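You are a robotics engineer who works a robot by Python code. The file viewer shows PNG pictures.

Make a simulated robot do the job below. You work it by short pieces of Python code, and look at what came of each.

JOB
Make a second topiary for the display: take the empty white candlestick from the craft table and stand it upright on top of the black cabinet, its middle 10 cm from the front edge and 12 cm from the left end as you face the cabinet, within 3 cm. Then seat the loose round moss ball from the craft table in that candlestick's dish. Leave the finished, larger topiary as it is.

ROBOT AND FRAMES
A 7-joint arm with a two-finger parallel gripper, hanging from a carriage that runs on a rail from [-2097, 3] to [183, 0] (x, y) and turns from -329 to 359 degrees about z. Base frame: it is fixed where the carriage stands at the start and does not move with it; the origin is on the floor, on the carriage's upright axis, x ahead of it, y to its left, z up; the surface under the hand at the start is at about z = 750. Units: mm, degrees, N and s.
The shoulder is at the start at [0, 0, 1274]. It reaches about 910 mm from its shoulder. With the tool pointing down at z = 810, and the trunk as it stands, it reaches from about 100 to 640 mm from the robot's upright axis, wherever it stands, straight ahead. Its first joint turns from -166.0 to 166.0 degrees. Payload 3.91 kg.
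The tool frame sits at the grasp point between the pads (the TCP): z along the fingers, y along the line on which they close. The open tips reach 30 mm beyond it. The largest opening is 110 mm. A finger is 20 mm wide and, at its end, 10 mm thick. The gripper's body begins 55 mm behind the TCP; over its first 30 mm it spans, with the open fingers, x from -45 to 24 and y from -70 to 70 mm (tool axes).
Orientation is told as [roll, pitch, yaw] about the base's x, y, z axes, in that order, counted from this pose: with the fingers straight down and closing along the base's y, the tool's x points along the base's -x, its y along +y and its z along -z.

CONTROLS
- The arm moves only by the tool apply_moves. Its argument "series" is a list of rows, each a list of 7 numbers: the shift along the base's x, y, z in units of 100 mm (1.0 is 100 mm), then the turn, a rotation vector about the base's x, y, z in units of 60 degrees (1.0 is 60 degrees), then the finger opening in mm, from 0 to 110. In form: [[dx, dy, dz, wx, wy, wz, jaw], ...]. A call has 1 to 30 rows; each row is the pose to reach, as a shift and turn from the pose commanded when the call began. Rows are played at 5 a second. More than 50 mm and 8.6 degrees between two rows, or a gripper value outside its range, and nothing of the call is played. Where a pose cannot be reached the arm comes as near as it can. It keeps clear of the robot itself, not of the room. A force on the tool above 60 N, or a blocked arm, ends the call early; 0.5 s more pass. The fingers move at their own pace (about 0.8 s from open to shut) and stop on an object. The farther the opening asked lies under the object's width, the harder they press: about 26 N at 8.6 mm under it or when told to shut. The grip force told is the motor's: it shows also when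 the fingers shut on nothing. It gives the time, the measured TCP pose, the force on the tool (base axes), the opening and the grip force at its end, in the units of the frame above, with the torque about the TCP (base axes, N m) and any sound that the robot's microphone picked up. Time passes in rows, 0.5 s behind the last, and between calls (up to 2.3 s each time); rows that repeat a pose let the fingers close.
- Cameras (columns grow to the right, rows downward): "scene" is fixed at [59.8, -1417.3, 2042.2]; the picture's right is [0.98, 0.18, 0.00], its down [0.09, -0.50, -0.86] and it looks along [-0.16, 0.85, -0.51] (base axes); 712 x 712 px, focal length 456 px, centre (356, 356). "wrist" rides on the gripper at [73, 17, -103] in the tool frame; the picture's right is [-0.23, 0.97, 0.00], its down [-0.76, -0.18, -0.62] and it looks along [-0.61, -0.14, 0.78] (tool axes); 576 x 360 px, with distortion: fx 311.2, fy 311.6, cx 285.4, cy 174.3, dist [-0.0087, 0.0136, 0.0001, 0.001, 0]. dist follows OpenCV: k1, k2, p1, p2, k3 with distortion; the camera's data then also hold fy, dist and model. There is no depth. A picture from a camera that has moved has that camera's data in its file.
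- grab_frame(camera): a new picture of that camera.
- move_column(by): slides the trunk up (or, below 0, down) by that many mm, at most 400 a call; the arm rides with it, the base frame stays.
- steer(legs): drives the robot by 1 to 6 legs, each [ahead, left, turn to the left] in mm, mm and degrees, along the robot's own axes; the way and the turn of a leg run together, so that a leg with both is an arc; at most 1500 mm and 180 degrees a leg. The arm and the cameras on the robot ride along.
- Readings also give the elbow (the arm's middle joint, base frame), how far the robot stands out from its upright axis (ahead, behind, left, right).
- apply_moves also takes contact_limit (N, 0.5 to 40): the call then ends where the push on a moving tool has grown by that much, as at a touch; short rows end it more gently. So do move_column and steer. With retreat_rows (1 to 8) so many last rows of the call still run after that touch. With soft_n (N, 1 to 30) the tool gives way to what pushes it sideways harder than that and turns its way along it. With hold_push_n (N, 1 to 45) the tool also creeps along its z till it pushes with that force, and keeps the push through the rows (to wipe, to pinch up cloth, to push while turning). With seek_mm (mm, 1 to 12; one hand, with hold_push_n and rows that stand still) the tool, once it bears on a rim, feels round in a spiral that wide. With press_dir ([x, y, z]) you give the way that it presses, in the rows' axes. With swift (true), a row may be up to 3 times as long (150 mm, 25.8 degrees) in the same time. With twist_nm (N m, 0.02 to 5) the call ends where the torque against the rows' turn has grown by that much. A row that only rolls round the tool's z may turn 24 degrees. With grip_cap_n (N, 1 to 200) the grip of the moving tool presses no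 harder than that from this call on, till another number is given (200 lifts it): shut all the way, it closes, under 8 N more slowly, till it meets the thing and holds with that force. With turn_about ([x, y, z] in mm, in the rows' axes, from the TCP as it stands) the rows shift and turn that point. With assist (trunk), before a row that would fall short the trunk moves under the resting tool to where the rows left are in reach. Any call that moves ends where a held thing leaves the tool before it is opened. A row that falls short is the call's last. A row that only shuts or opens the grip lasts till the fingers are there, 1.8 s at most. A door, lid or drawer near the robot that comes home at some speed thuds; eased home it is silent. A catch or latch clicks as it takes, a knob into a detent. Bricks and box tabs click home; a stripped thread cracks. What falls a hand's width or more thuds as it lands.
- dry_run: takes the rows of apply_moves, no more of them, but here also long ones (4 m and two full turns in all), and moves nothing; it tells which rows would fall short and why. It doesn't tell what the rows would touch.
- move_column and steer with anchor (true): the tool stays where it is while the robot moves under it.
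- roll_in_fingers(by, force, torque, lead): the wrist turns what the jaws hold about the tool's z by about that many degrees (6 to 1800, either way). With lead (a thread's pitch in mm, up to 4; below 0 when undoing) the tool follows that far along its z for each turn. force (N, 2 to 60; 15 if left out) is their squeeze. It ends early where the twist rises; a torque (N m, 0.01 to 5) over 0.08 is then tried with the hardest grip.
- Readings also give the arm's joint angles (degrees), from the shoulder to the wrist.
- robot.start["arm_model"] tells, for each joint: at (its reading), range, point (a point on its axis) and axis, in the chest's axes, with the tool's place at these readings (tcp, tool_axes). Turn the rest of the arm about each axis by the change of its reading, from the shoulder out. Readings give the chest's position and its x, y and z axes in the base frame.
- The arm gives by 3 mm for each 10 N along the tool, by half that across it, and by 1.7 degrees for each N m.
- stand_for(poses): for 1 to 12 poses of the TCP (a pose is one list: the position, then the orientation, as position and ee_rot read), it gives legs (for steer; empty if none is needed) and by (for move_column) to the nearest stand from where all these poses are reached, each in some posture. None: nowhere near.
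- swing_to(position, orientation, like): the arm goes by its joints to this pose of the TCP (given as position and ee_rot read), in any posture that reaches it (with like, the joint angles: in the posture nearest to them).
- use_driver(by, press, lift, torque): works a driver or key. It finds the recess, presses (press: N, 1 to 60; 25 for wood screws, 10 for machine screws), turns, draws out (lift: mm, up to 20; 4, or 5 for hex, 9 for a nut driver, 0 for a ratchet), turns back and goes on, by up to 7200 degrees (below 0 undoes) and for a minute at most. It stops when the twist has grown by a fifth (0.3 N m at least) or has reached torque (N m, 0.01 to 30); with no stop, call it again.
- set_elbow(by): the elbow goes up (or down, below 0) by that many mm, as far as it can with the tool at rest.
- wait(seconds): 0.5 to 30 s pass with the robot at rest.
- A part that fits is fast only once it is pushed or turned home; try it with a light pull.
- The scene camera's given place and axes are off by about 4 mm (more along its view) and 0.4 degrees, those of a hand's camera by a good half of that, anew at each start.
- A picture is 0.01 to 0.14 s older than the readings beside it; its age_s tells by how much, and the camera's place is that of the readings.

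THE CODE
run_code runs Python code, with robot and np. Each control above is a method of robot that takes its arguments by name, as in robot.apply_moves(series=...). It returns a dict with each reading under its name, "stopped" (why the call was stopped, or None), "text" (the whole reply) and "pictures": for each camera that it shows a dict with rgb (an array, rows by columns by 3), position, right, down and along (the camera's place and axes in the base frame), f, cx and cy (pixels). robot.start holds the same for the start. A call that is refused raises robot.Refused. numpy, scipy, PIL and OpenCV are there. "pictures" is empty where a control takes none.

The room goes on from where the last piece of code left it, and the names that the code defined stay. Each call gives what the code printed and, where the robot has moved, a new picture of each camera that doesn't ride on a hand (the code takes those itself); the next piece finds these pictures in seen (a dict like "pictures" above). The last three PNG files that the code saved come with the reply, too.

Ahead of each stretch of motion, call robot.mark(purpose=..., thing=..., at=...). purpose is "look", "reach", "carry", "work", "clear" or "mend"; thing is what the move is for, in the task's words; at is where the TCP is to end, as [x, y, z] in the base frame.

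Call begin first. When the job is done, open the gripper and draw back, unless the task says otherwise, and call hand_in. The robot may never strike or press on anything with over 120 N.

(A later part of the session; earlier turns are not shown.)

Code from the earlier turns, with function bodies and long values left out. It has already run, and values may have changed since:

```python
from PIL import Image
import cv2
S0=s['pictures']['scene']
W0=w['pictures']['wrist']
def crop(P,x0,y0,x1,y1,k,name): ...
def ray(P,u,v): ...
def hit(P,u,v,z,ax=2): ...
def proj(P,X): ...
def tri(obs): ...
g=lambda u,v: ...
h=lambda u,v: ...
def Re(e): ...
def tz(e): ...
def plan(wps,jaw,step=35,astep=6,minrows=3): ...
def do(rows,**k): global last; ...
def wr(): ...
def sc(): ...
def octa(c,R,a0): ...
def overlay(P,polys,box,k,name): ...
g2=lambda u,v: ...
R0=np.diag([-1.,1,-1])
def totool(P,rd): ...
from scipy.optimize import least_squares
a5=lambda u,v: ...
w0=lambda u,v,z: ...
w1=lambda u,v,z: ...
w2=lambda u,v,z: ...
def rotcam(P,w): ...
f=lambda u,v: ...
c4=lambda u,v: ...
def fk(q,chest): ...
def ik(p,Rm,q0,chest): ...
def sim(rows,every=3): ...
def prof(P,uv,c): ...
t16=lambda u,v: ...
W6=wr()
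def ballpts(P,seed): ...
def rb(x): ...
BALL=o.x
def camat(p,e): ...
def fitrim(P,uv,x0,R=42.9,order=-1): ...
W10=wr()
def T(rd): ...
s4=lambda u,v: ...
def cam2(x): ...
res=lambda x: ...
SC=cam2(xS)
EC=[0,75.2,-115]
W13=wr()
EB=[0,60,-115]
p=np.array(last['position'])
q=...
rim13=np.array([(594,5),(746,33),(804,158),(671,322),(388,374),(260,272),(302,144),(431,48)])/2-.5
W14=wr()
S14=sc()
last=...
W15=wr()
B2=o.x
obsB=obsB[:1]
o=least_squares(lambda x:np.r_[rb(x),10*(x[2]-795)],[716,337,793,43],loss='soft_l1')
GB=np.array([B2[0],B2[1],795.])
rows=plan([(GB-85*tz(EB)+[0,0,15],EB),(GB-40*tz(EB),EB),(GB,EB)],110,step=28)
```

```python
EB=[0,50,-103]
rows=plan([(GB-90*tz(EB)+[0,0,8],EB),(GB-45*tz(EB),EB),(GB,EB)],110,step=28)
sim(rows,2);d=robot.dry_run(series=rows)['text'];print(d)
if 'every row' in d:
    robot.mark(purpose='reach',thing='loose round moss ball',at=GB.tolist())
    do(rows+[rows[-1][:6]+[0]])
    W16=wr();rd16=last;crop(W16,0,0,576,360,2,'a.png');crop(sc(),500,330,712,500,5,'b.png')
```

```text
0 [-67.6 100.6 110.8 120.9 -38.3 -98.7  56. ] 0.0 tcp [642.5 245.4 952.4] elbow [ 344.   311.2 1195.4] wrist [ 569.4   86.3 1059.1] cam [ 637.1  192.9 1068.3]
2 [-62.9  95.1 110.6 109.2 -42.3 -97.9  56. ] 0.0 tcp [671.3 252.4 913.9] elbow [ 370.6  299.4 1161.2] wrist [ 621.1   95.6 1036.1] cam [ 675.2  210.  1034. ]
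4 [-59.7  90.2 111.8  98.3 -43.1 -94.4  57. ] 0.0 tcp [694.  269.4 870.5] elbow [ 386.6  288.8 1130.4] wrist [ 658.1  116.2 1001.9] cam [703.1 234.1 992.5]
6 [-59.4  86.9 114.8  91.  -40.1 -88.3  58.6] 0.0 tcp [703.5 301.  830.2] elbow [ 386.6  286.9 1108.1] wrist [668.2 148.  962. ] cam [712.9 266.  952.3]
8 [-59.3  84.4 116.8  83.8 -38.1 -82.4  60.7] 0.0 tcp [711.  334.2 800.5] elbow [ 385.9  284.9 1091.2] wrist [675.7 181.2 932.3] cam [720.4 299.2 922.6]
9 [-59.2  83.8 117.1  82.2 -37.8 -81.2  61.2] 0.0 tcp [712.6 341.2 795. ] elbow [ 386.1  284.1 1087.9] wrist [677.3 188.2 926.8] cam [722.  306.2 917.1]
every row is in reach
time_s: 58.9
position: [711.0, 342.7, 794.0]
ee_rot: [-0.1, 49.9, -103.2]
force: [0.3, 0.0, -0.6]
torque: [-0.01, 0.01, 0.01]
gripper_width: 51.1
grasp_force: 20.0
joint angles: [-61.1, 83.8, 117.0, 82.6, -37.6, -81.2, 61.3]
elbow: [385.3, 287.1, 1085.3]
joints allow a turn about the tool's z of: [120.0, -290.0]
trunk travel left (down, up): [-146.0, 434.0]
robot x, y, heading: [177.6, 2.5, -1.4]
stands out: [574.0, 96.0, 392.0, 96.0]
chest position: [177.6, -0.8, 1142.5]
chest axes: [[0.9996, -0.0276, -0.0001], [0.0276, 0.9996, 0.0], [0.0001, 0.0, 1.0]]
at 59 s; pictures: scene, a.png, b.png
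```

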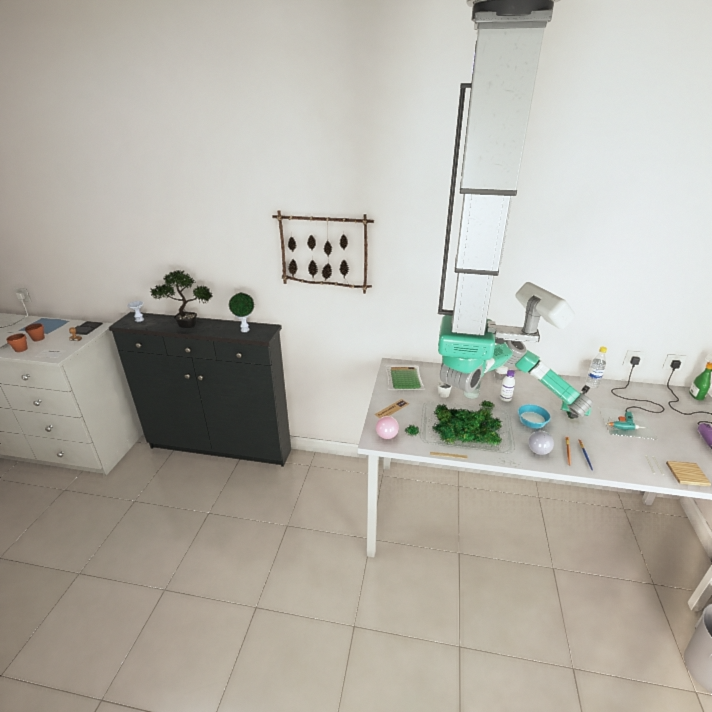

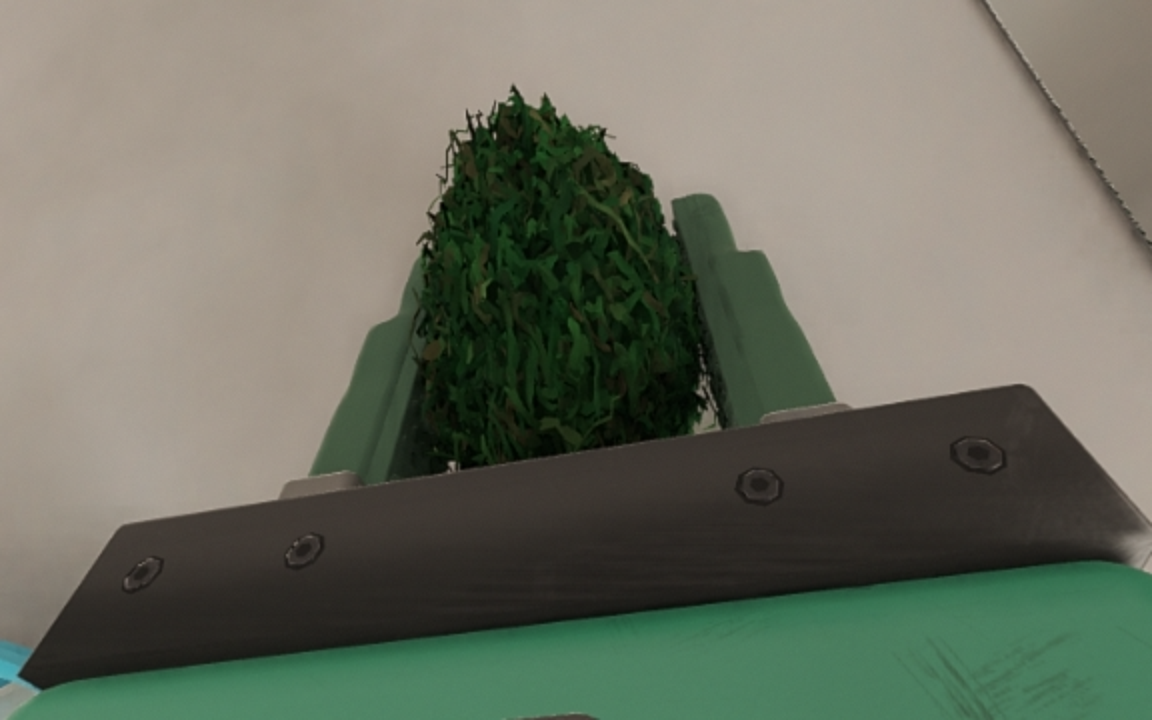

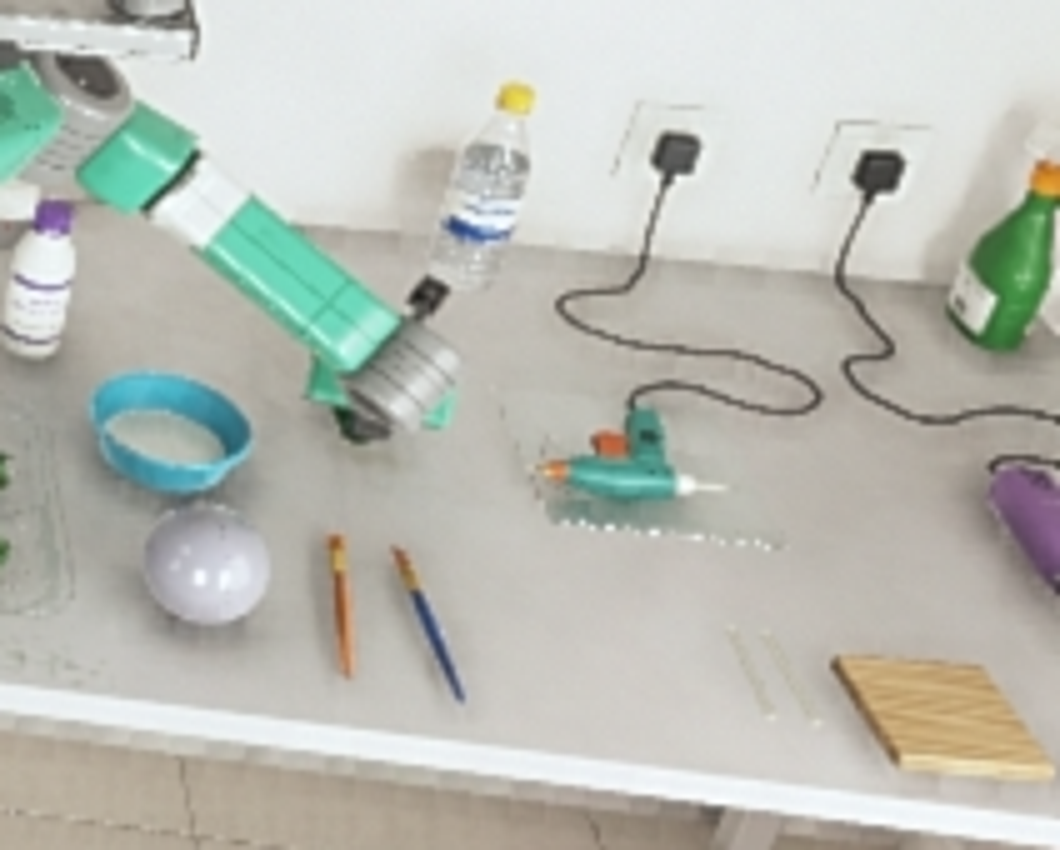

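```python
robot.mark(purpose='mend',thing='loose round moss ball',at=GB.tolist())
do([[0,0,0,0,0,0,68]])
W17=wr();rd17=last;crop(W17,0,0,576,360,2,'a.png')
```

```text
time_s: 59.5
position: [712.5, 342.5, 795.2]
ee_rot: [-0.1, 49.9, -103.2]
force: [-0.3, 0.6, 1.7]
mean force: [0.19, -0.02, 0.24]
torque: [-0.03, 0.0, 0.01]
gripper_width: 68.4
grasp_force: 1.6
joint angles: [-61.0, 83.7, 116.9, 82.5, -37.6, -81.2, 61.4]
elbow: [385.3, 287.1, 1085.3]
joints allow a turn about the tool's z of: [120.0, -290.0]
trunk travel left (down, up): [-146.0, 434.0]
robot x, y, heading: [177.6, 2.5, -1.4]
stands out: [575.0, 96.0, 394.0, 96.0]
chest position: [177.7, 0.4, 1143.4]
chest axes: [[0.9996, -0.0275, 0.0001], [0.0275, 0.9996, 0.0001], [-0.0001, -0.0001, 1.0]]
at 60 s; pictures: scene, a.png
```

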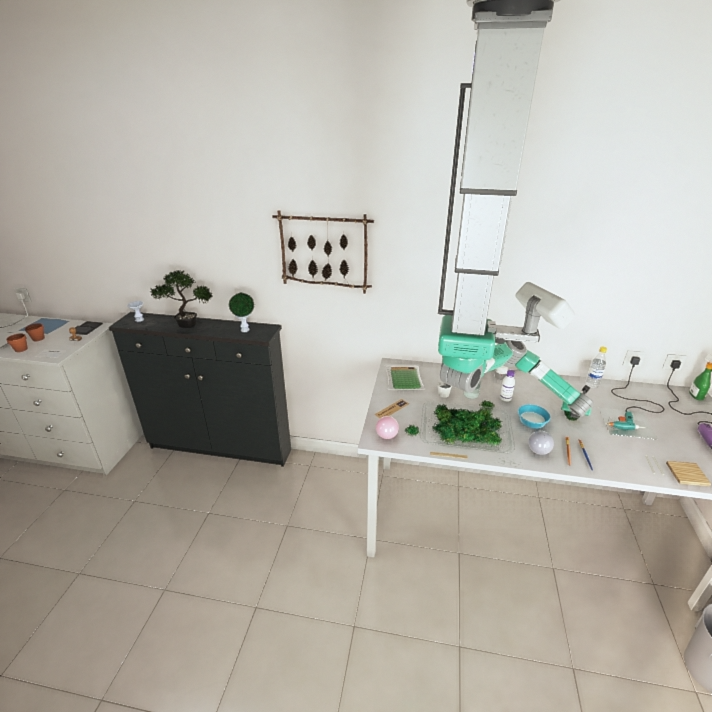

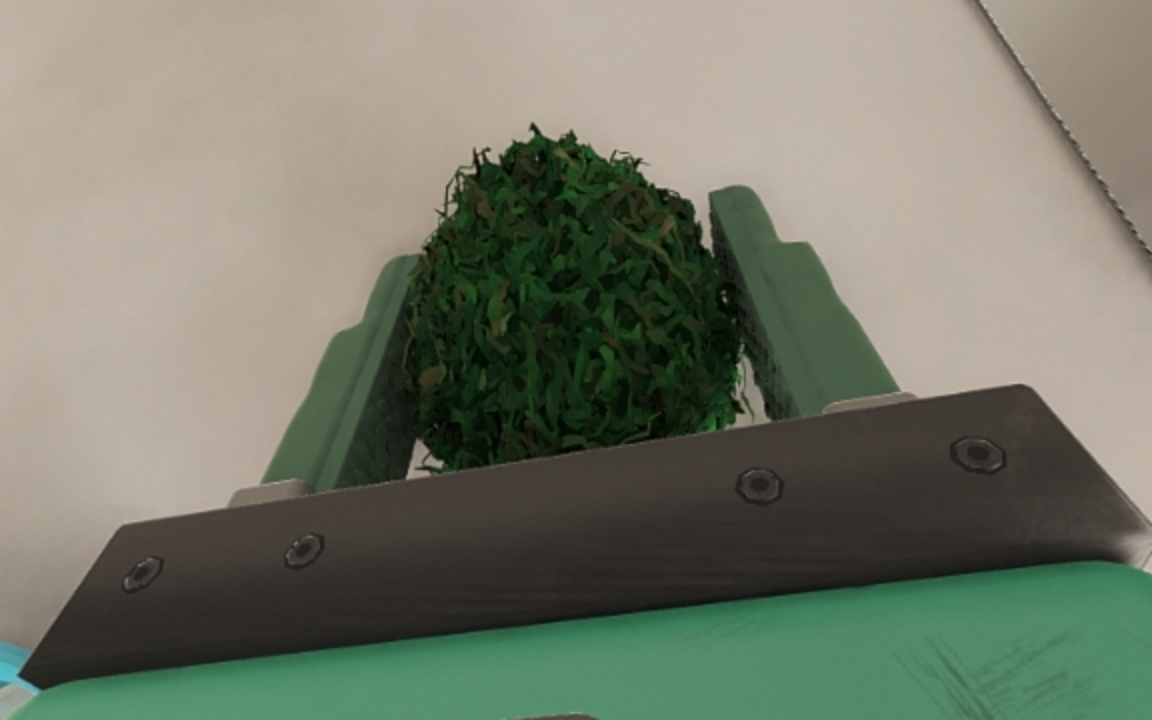

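```python
robot.mark(purpose='carry',thing='loose round moss ball',at=[-1556,607,1025])
do([[0,0,0,0,0,0,58]]+plan([(GB+[0,0,25],EB)],58,step=15))
W18=wr();rd18=last;crop(W18,0,0,576,360,2,'a.png')
```

```text
time_s: 61.1
position: [711.2, 340.5, 818.0]
ee_rot: [-0.1, 49.9, -103.2]
force: [0.4, -0.1, -0.2]
torque: [-0.01, -0.01, -0.01]
gripper_width: 59.5
grasp_force: 5.2
joint angles: [-62.0, 85.8, 115.4, 85.2, -39.0, -83.0, 62.3]
elbow: [382.5, 291.2, 1102.8]
joints allow a turn about the tool's z of: [120.0, -290.0]
trunk travel left (down, up): [-146.0, 434.0]
robot x, y, heading: [177.6, 2.5, -1.4]
stands out: [574.0, 96.0, 391.0, 96.0]
chest position: [177.6, 0.3, 1143.3]
chest axes: [[0.9996, -0.0276, 0.0], [0.0276, 0.9996, 0.0], [0.0, 0.0, 1.0]]
at 61 s; pictures: scene, a.png
```

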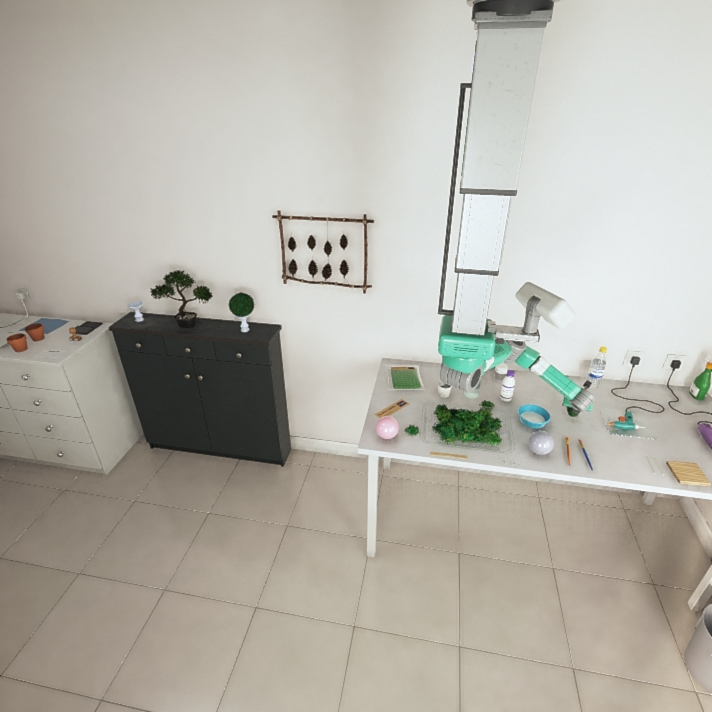

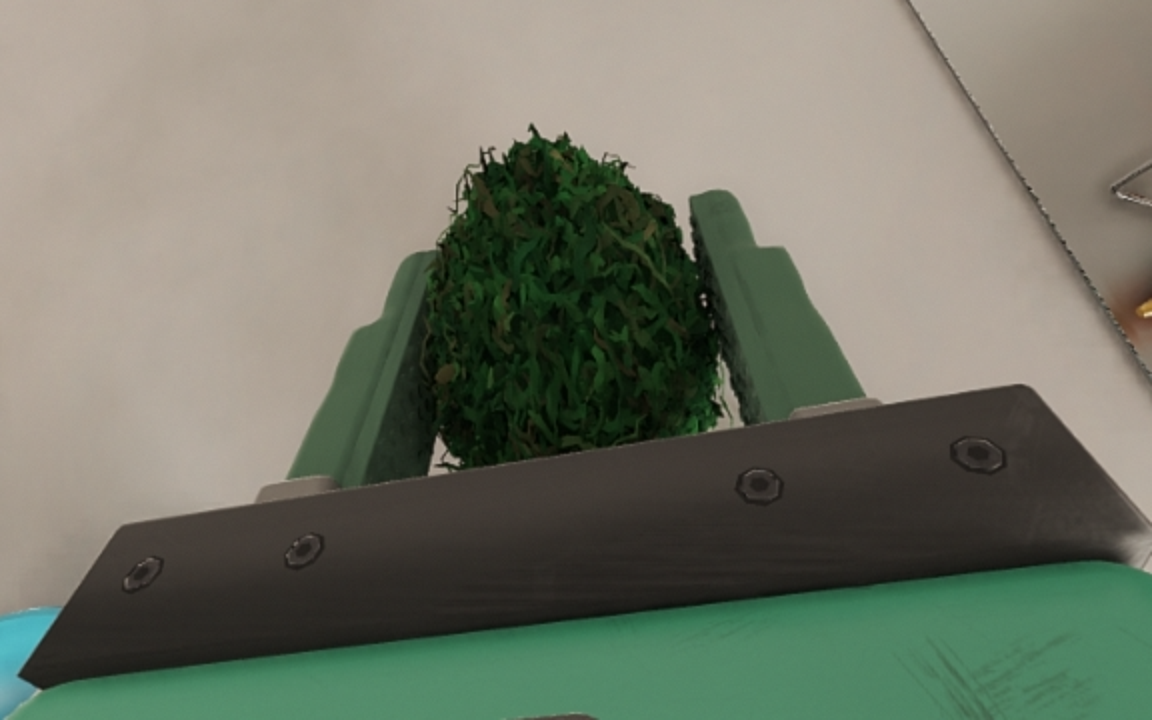

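```python
ED=[0,83,-117]
rows=plan([([700,335,900],[0,58,-107]),([665,320,1065],ED)],58)
q=sim(rows);d=robot.dry_run(series=rows)['text'];print(d)
ch=np.array([-2029,3,1143.]);q,e=ik(np.array([-1556,607,1022.]),Re(ED).as_matrix()@R0,q,ch);print(q,e,fk(q,ch)[2][[3,5]])
if 'every row' in d:
    robot.mark(purpose='carry',thing='loose round moss ball',at=[-1556,607,1025])
    do(rows);W19=wr();rd19=last;crop(W19,0,0,576,360,2,'a.png');crop(sc(),500,300,660,440,6,'b.png')
```

```text
0 [-61.   86.6 115.2  86.8 -38.6 -83.9  62.2] 0.0 tcp [710.  339.9 828.4] elbow [ 379.1  293.4 1106.5] wrist [672.9 185.5 958.1] cam [718.8 303.1 950.1]
3 [-64.4  95.  114.3  99.  -35.5 -89.8  61. ] 0.0 tcp [698.1 334.1 911.4] elbow [ 362.2  306.1 1159.2] wrist [ 644.8  166.  1016. ] cam [ 698.7  280.  1026.8]
6 [-68.1 104.6 113.6 111.3 -28.9 -95.3  59.4] 0.0 tcp [ 679.9  326.2 1003.9] elbow [ 339.3  310.3 1218.3] wrist [ 603.6  146.3 1066.1] cam [ 665.6  249.6 1104.7]
9 [-70.8 111.1 113.7 118.6 -22.2 -98.3  58.1] 0.0 tcp [ 665.  320. 1065.] elbow [ 320.8  307.4 1257.6] wrist [ 572.7  138.7 1090. ] cam [ 637.8  229.1 1150. ]
every row is in reach
[-81.2 103.7 123.5  82.2  -7.9 -55.7  58.4] 0.04846940966656159 [[-1944.5   344.5  1207.2]
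 [-1648.4   425.7  1047.1]]
time_s: 63.6
position: [664.9, 321.0, 1065.8]
ee_rot: [3.8, 83.2, -113.1]
force: [-0.5, -0.3, -0.3]
torque: [0.04, -0.01, 0.05]
gripper_width: 59.5
grasp_force: 5.1
joint angles: [-72.6, 110.6, 113.3, 118.4, -21.7, -98.5, 58.2]
elbow: [317.6, 308.3, 1255.7]
joints allow a turn about the tool's z of: [20.0, -320.0]
trunk travel left (down, up): [-146.0, 434.0]
robot x, y, heading: [177.6, 2.4, -1.4]
stands out: [529.0, 94.0, 396.0, 94.0]
chest position: [177.4, -0.7, 1143.8]
chest axes: [[0.9996, -0.0276, 0.0001], [0.0276, 0.9996, 0.0], [-0.0001, 0.0, 1.0]]
at 64 s; pictures: scene, a.png, b.png
```

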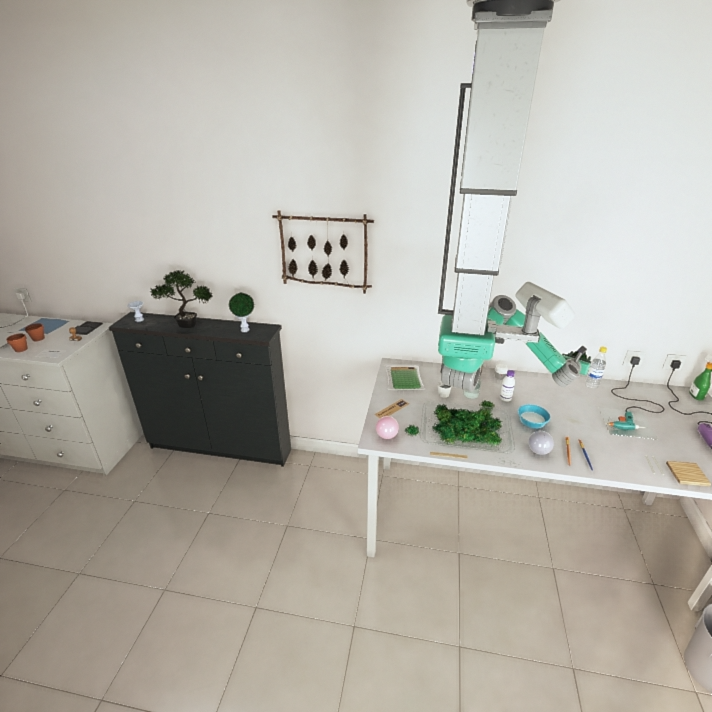

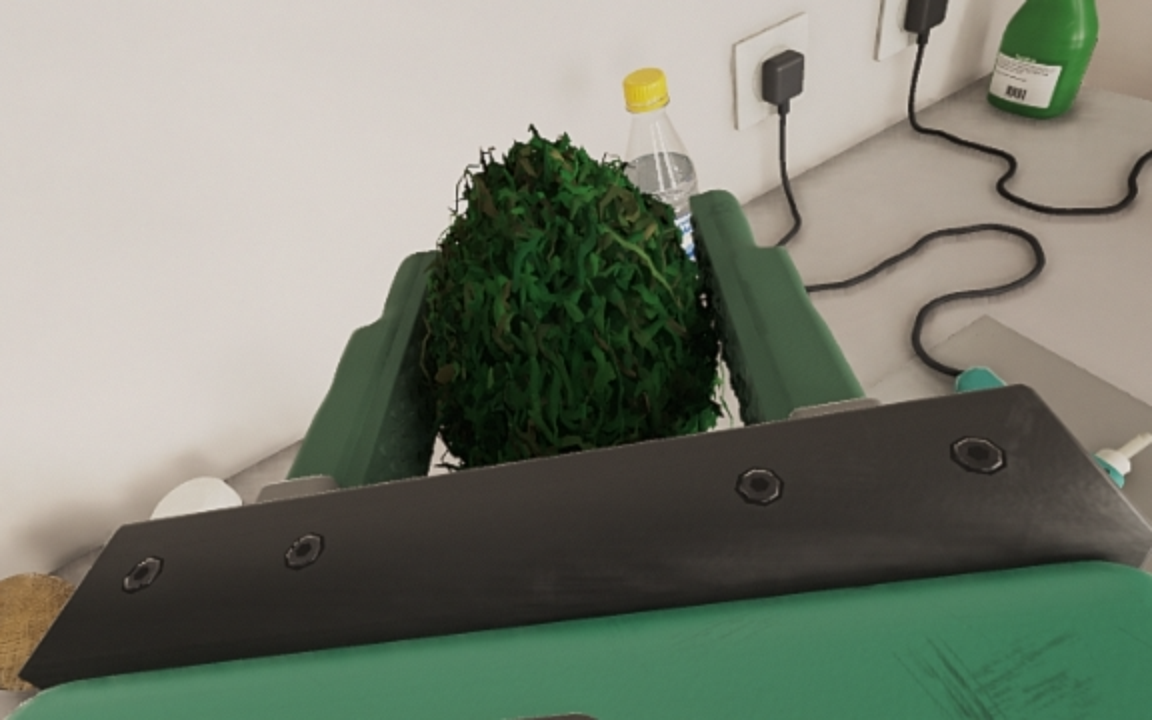

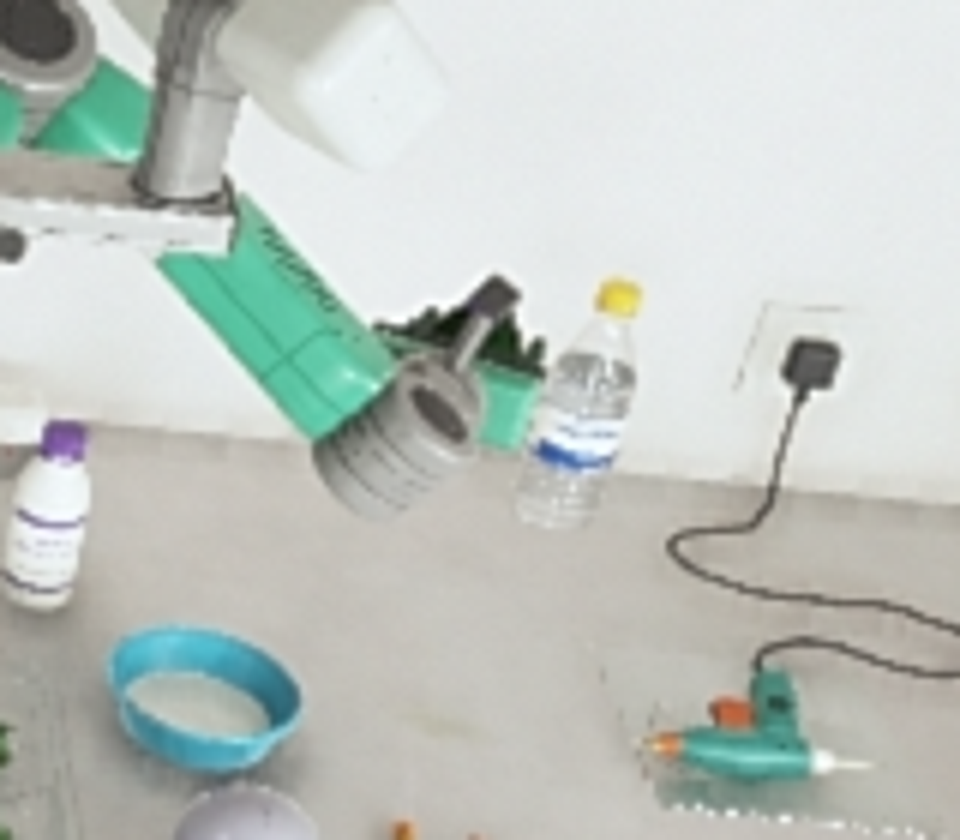

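```python
robot.mark(purpose='carry',thing='loose round moss ball',at=[-1556,607,1025])
last=robot.steer(legs=[[-1100,0,0],[-1100,0,0]]);print(last['text'])
W20=wr();S20=sc();rd20=last;crop(W20,0,0,576,360,2,'a.png');crop(S20,40,250,210,370,6,'b.png')
print(proj(W20,[[-1555.8,607.3,996.6],[-1674,497.4,900],[-1674,695,900]])*2+1)
```

```text
time_s: 74.3
position: [-1538.2, 323.2, 1065.9]
ee_rot: [3.8, 83.3, -113.1]
force: [-0.7, -0.6, 0.2]
torque: [0.0, 0.0, 0.0]
gripper_width: 59.5
grasp_force: 5.1
joint angles: [-72.5, 110.6, 113.3, 118.3, -21.6, -98.6, 58.2]
elbow: [-1882.5, 310.0, 1254.9]
trunk travel left (down, up): [-146.0, 434.0]
robot x, y, heading: [-2025.2, 5.6, -1.7]
stands out: [529.0, 94.0, 395.0, 94.0]
chest position: [-2026.9, 2.4, 1143.0]
chest axes: [[0.9996, -0.0277, -0.0004], [0.0277, 0.9996, -0.0003], [0.0005, 0.0003, 1.0]]
[[348.5 169.6]
 [273.5 490.9]
 [239.2 306.3]]
at 74 s; pictures: scene, a.png, b.png
```

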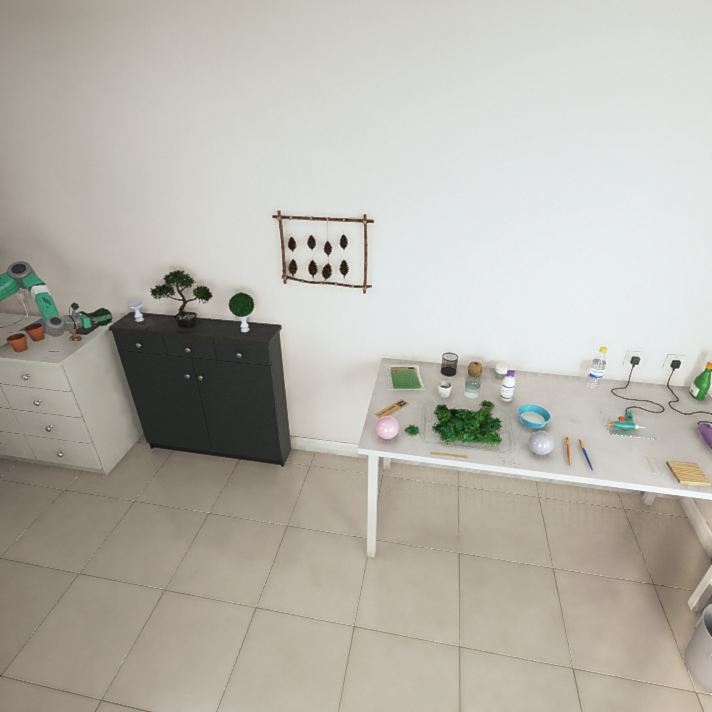

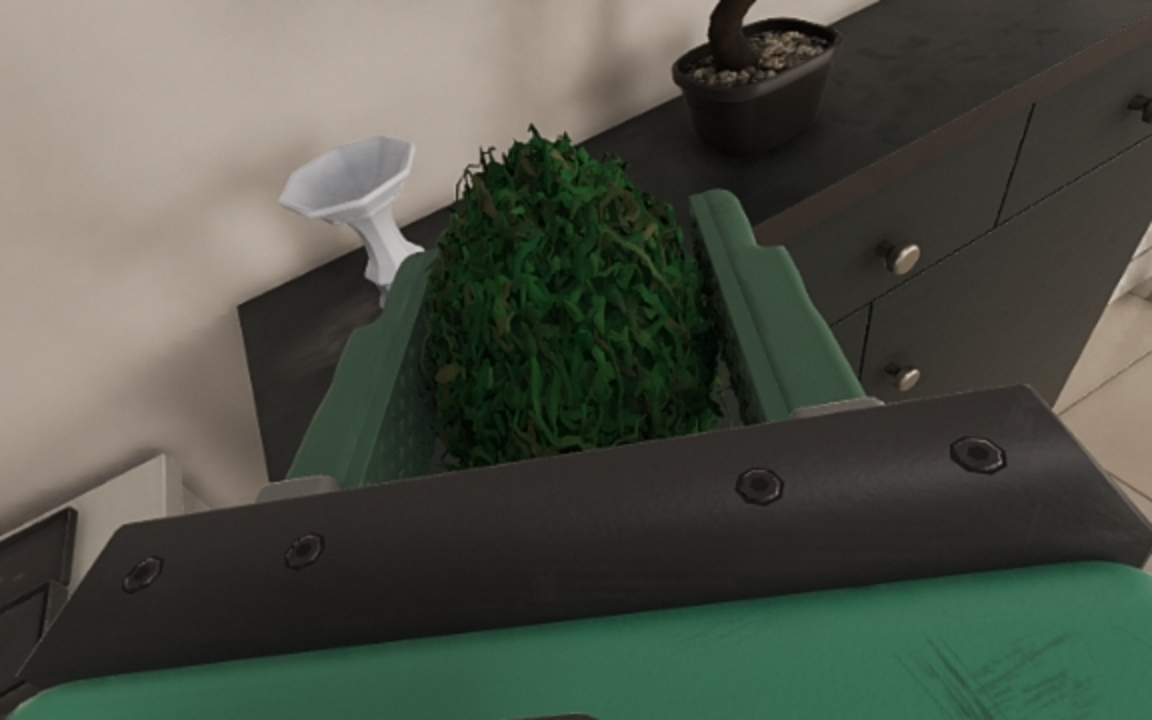

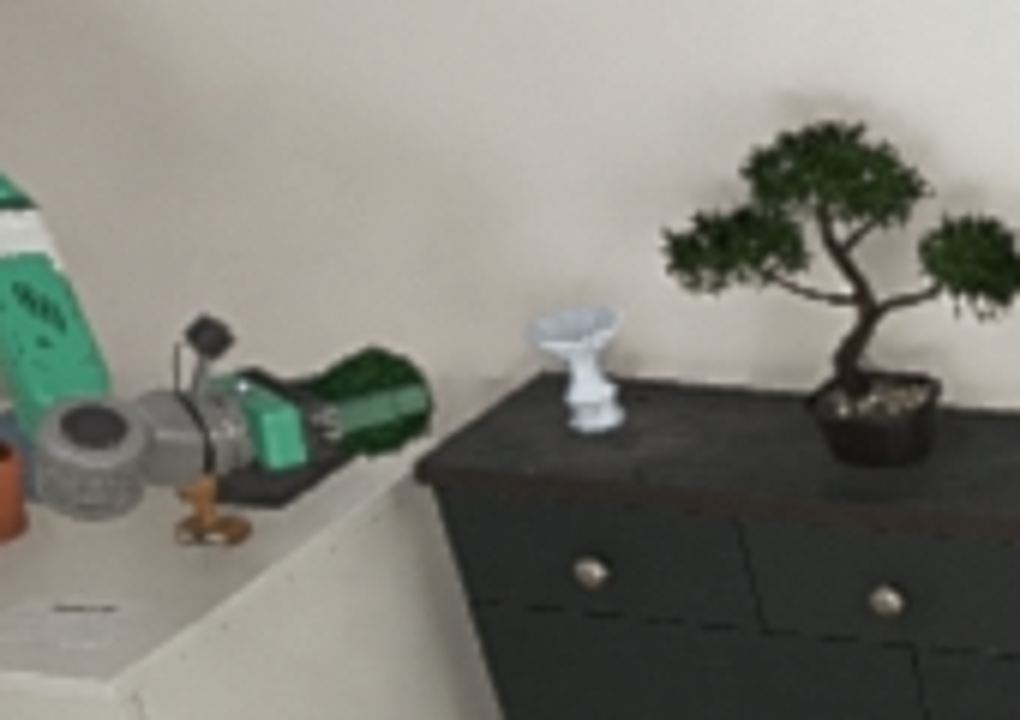

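```python
R20,p20=T(rd20)
SS=dict(SC);SS['rgb']=np.mean([sc()['rgb'] for _ in range(4)],0).astype(np.uint8)
a=np.radians(np.arange(0,360,20))
circ=np.stack([44.5*np.cos(a),0*a,44.5*np.sin(a)],1)
fing=np.array([[10,40,30],[-10,40,30],[10,45,-30],[-10,45,-30],[0,0,0]])
overlay(SS,[p20+circ@R20.T,p20+fing@R20.T,octa([-1555.8,607.3,996.6],43,44)],(70,290,150,340),13,'a.png')
th,ph=np.meshgrid(np.radians(np.arange(0,360,15)),np.radians([-60,-30,0,30,60]))
ell=np.stack([44.5*np.cos(th)*np.cos(ph),30*np.sin(ph),44.5*np.sin(th)*np.cos(ph)],-1).reshape(-1,3)
overlay(W20,[p20+ell@R20.T,octa([-1555.8,607.3,996.6],43,44)],(120,30,440,260),3.5,'b.png')
print(T(rd17)[0].T@(B2[:3]-T(rd17)[1]))
```

```text
[-1.9  0.4 -0. ]
at 74 s; pictures: a.png, b.png
```

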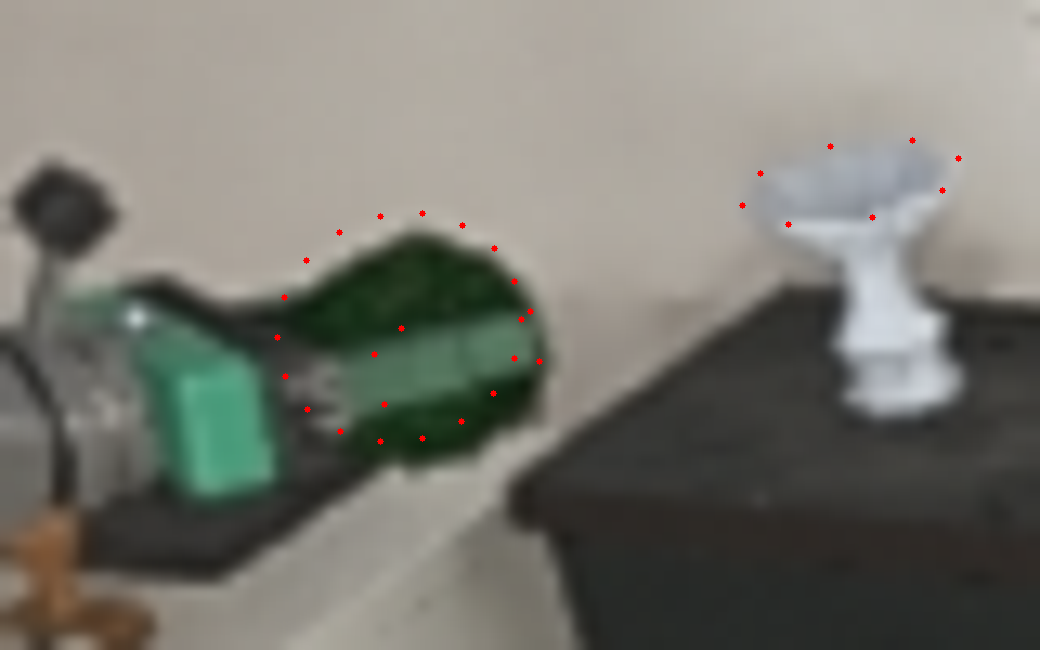

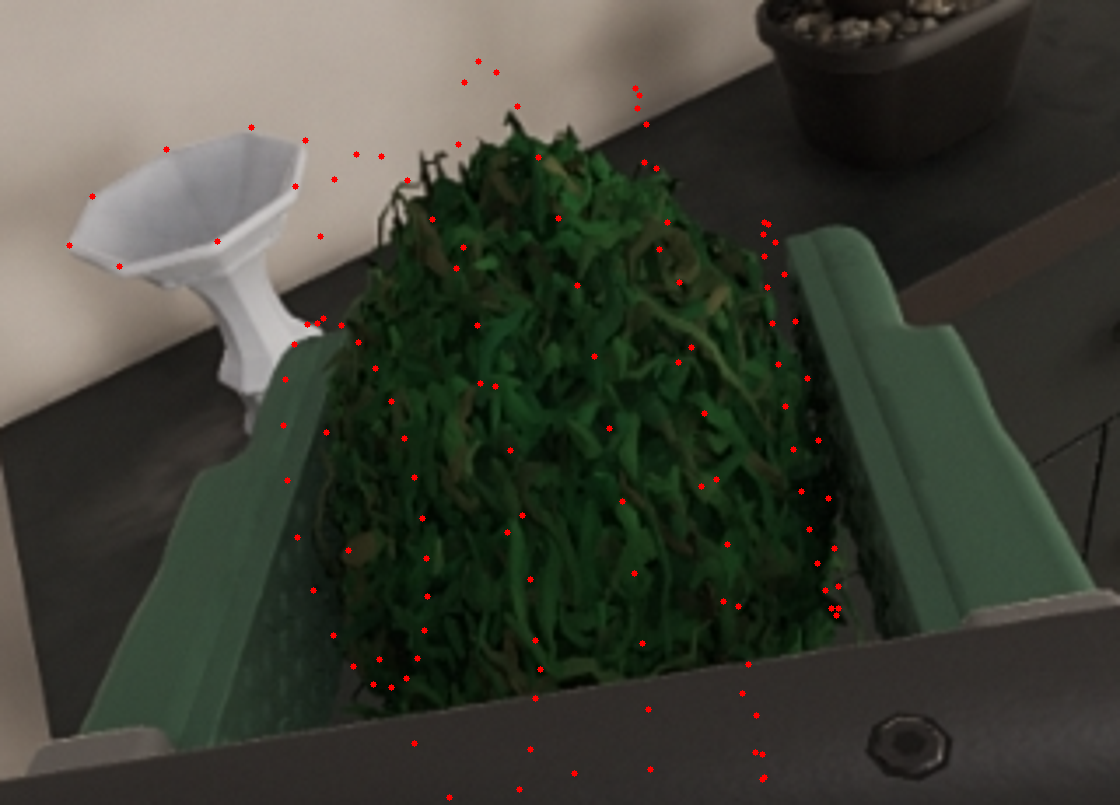

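```python
DISH=np.array([-1555.8,607,997.]);RD=Re(ED).as_matrix()@R0
P_seat=DISH+[0,0,22]-RD@np.array([-7,0,0.]);print(P_seat)
print('finger px',proj(SC,P_seat+np.array([[10,66,30],[-10,66,30]])@RD.T),'foliage left px',(150,290))
rows=plan([([P_seat[0]+1,P_seat[1]-25,1067],ED),([P_seat[0],P_seat[1],1056],ED)],58)
d=robot.dry_run(series=rows)['text'];print(d)
if 'every row' in d:
    robot.mark(purpose='carry',thing='loose round moss ball',at=P_seat.tolist())
    do(rows);S21=sc();W21=wr()
    if not last['stopped'] and np.linalg.norm(np.array(last['position'][:2])-P_seat[:2])<5:
        do(plan([(P_seat,ED)],58,step=5),contact_limit=2.5)
    S22=sc();W22=wr();rd22=last
    crop(W22,0,0,576,360,2,'a.png')
    Image.fromarray(np.vstack([np.array(Image.fromarray(P['rgb']).crop((95,280,175,330)).resize((880,550),Image.BICUBIC)) for P in (S21,S22)])).save('b.png')
```

```text
[-1555.4   607.8  1025.9]
finger px [[145.3 298.6]
 [145.8 302.1]] foliage left px (150, 290)
every row is in reach
time_s: 76.9
position: [-1555.5, 607.6, 1056.6]
ee_rot: [0.6, 83.0, -116.5]
force: [0.3, -0.6, 0.1]
torque: [-0.01, 0.02, -0.03]
gripper_width: 59.5
grasp_force: 4.8
joint angles: [-86.2, 103.4, 116.2, 83.7, -9.5, -55.3, 65.9]
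elbow: [-1958.4, 347.1, 1209.5]
joints allow a turn about the tool's z of: [70.0, -360.0]
trunk travel left (down, up): [-146.0, 434.0]
robot x, y, heading: [-2025.0, 5.6, -1.7]
stands out: [504.0, 94.0, 663.0, 94.0]
chest position: [-2026.7, 3.1, 1142.9]
chest axes: [[0.9996, -0.0277, -0.0001], [0.0277, 0.9996, 0.0], [0.0001, 0.0, 1.0]]
time_s: 79.2
position: [-1555.1, 606.9, 1026.0]
ee_rot: [0.5, 83.0, -116.5]
force: [0.2, 0.5, 0.2]
torque: [-0.01, 0.02, 0.01]
gripper_width: 59.5
grasp_force: 4.5
joint angles: [-85.3, 100.8, 118.3, 82.6, -6.2, -55.9, 63.2]
elbow: [-1953.9, 348.7, 1192.4]
joints allow a turn about the tool's z of: [130.0, -360.0]
trunk travel left (down, up): [-146.0, 434.0]
robot x, y, heading: [-2025.0, 5.6, -1.7]
stands out: [504.0, 94.0, 663.0, 94.0]
chest position: [-2026.7, 3.1, 1143.3]
chest axes: [[0.9996, -0.0277, 0.0], [0.0277, 0.9996, 0.0], [0.0, 0.0, 1.0]]
at 79 s; pictures: scene, a.png, b.png
```

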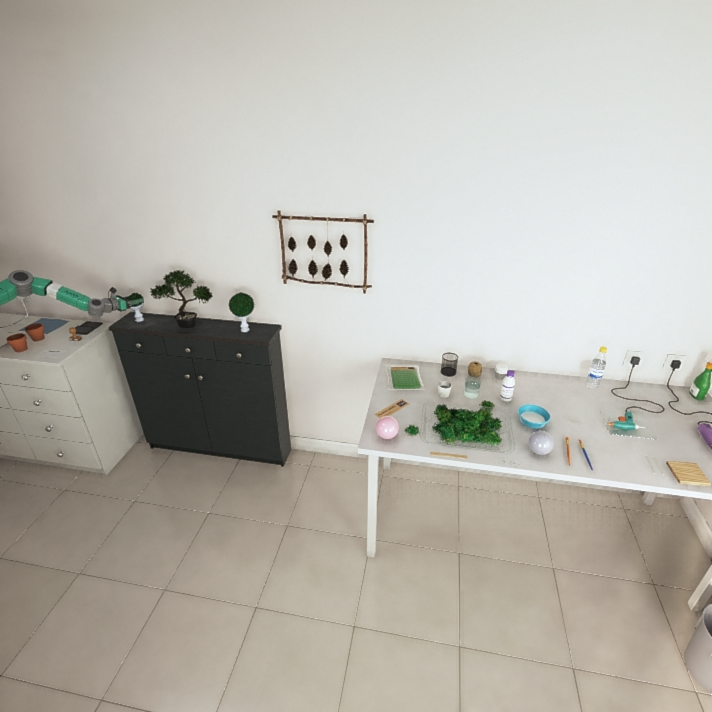

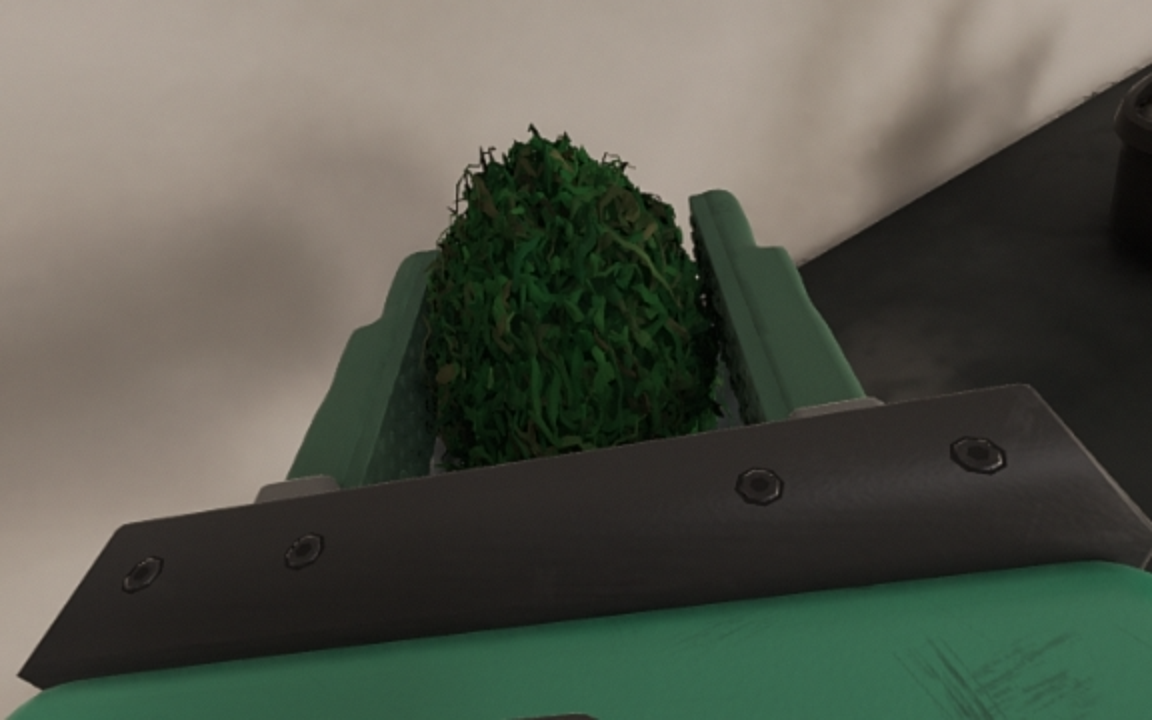

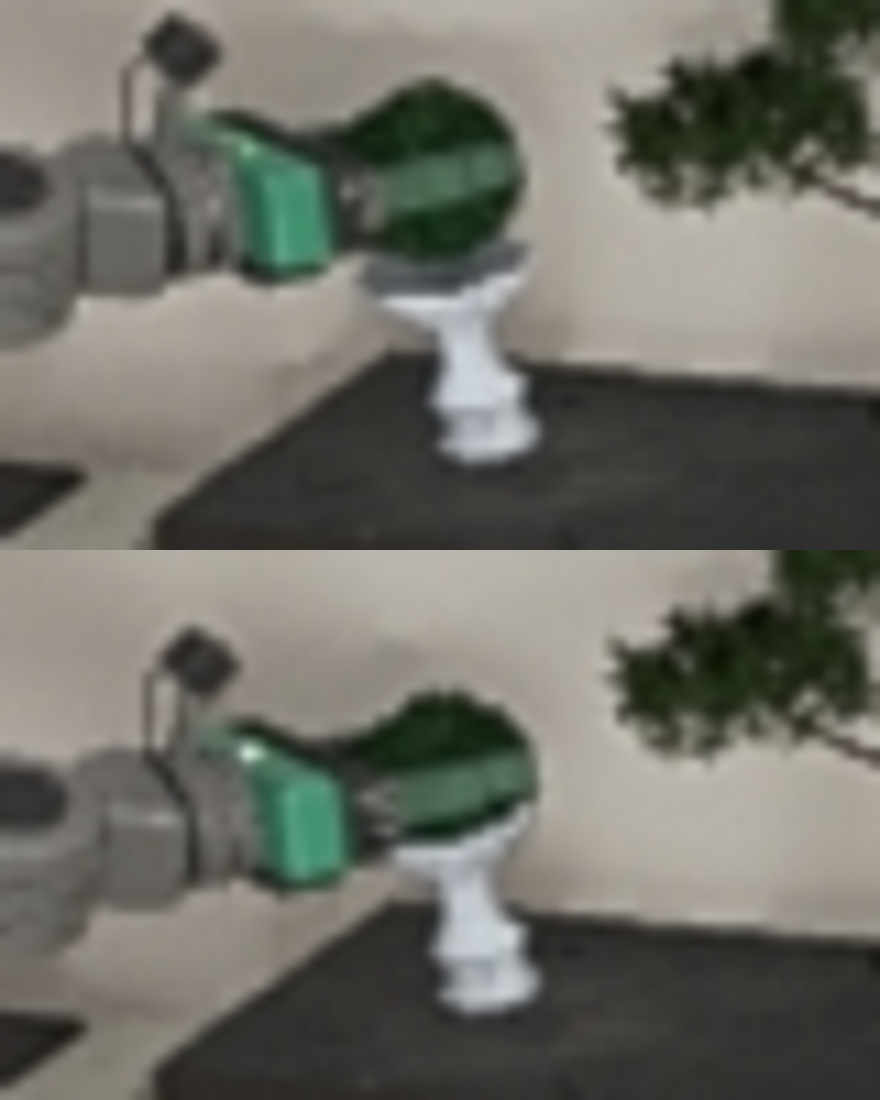

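```python
robot.mark(purpose='clear',thing='loose round moss ball',at=[-1555,607,1021])
do([[0,0,-.03,0,0,0,58],[0,0,-.05,0,0,0,58]]+[[0,0,-.05,0,0,0,j] for j in (66,74,82,92,104)])
S23=sc();W23=wr();rd23=last;crop(W23,0,0,576,360,2,'a.png');crop(S23,95,280,175,330,11,'b.png')
```

```text
time_s: 80.9
position: [-1554.4, 606.8, 1020.5]
ee_rot: [0.4, 82.9, -116.7]
force: [0.2, 0.4, -0.5]
mean force: [-0.1, 0.09, 0.39]
torque: [0.03, 0.0, 0.01]
gripper_width: 104.0
grasp_force: 0.2
joint angles: [-85.1, 100.2, 118.5, 82.2, -5.8, -55.9, 63.0]
elbow: [-1953.2, 351.9, 1187.1]
joints allow a turn about the tool's z of: [130.0, -360.0]
trunk travel left (down, up): [-146.0, 434.0]
robot x, y, heading: [-2024.9, 5.6, -1.7]
stands out: [525.0, 94.0, 672.0, 94.0]
chest position: [-2026.7, 3.1, 1143.3]
chest axes: [[0.9996, -0.0277, 0.0], [0.0277, 0.9996, 0.0], [0.0, 0.0, 1.0]]
at 81 s; pictures: scene, a.png, b.png
```

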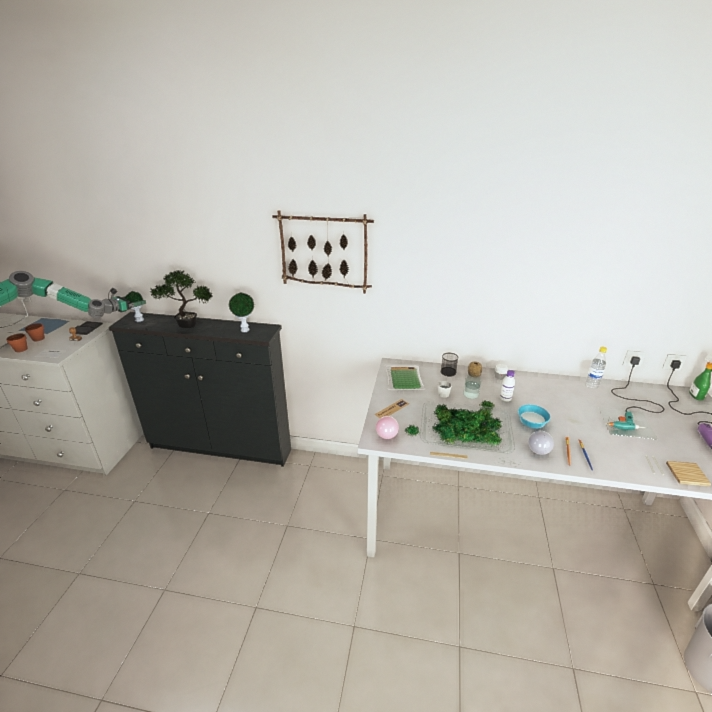

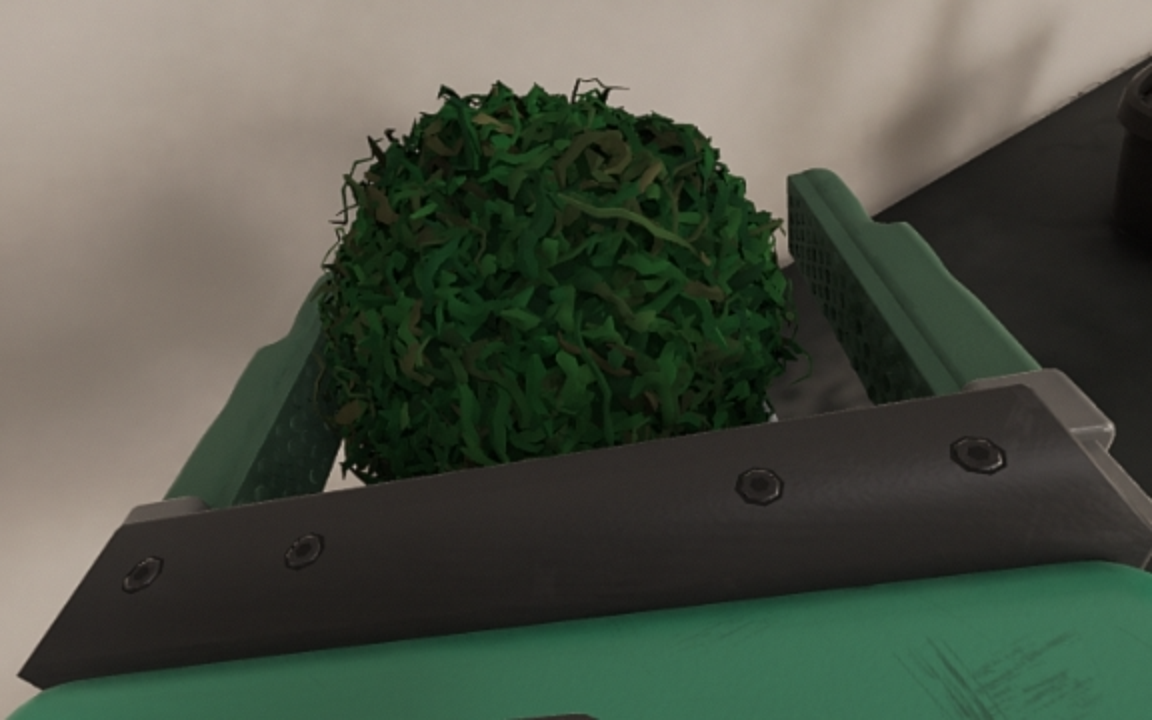

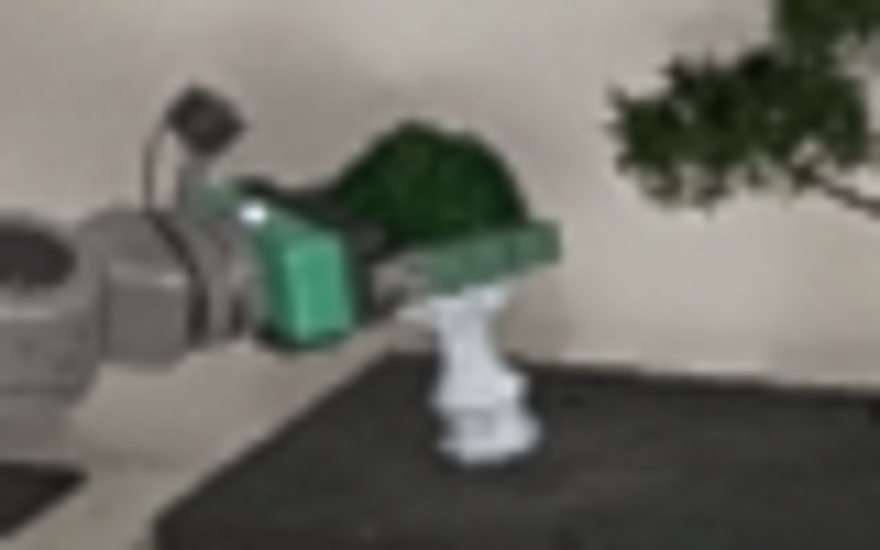

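```python
p=np.array(last['position']);END=p-190*tz(ED)
rows=plan([(END,ED)],104,step=30)
d=robot.dry_run(series=rows)['text'];print(d)
robot.mark(purpose='clear',thing='loose round moss ball',at=END.tolist())
if 'every row' in d: do(rows)
S24=sc();W24=wr();crop(S24,90,250,310,380,5,'b.png')
overlay(W24,[octa([-1555.8,607.3,996.6],43,44),octa([-1555.8,607.3,900],22,44),[[-1674,497.4,900],[-1674,695,900],[-1500,497.4,900]]],(0,0,576,360),2,'a.png')
D=np.abs(cv2.GaussianBlur(S24['rgb'],(3,3),0).astype(int)-cv2.GaussianBlur(S0['rgb'],(3,3),0).astype(int)).max(2)
Image.fromarray(np.clip(D*4,0,255).astype(np.uint8)).crop((0,200,712,520)).resize((1424,640)).save('c.png')
```

```text
every row is in reach
time_s: 83.2
position: [-1639.2, 439.7, 1044.5]
ee_rot: [0.6, 83.0, -116.1]
force: [-0.1, 0.2, -0.1]
torque: [-0.01, 0.01, 0.02]
gripper_width: 104.0
grasp_force: 0.1
joint angles: [-96.2, 108.4, 114.4, 123.8, -7.8, -84.4, 60.2]
elbow: [-2018.0, 347.0, 1239.5]
joints allow a turn about the tool's z of: [30.0, -330.0]
trunk travel left (down, up): [-146.0, 434.0]
robot x, y, heading: [-2024.9, 5.6, -1.7]
stands out: [444.0, 94.0, 501.0, 94.0]
chest position: [-2026.0, 3.2, 1143.2]
chest axes: [[0.9996, -0.0277, 0.0], [0.0277, 0.9996, 0.0], [0.0, 0.0, 1.0]]
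at 83 s; pictures: scene, b.png, a.png, c.png
```

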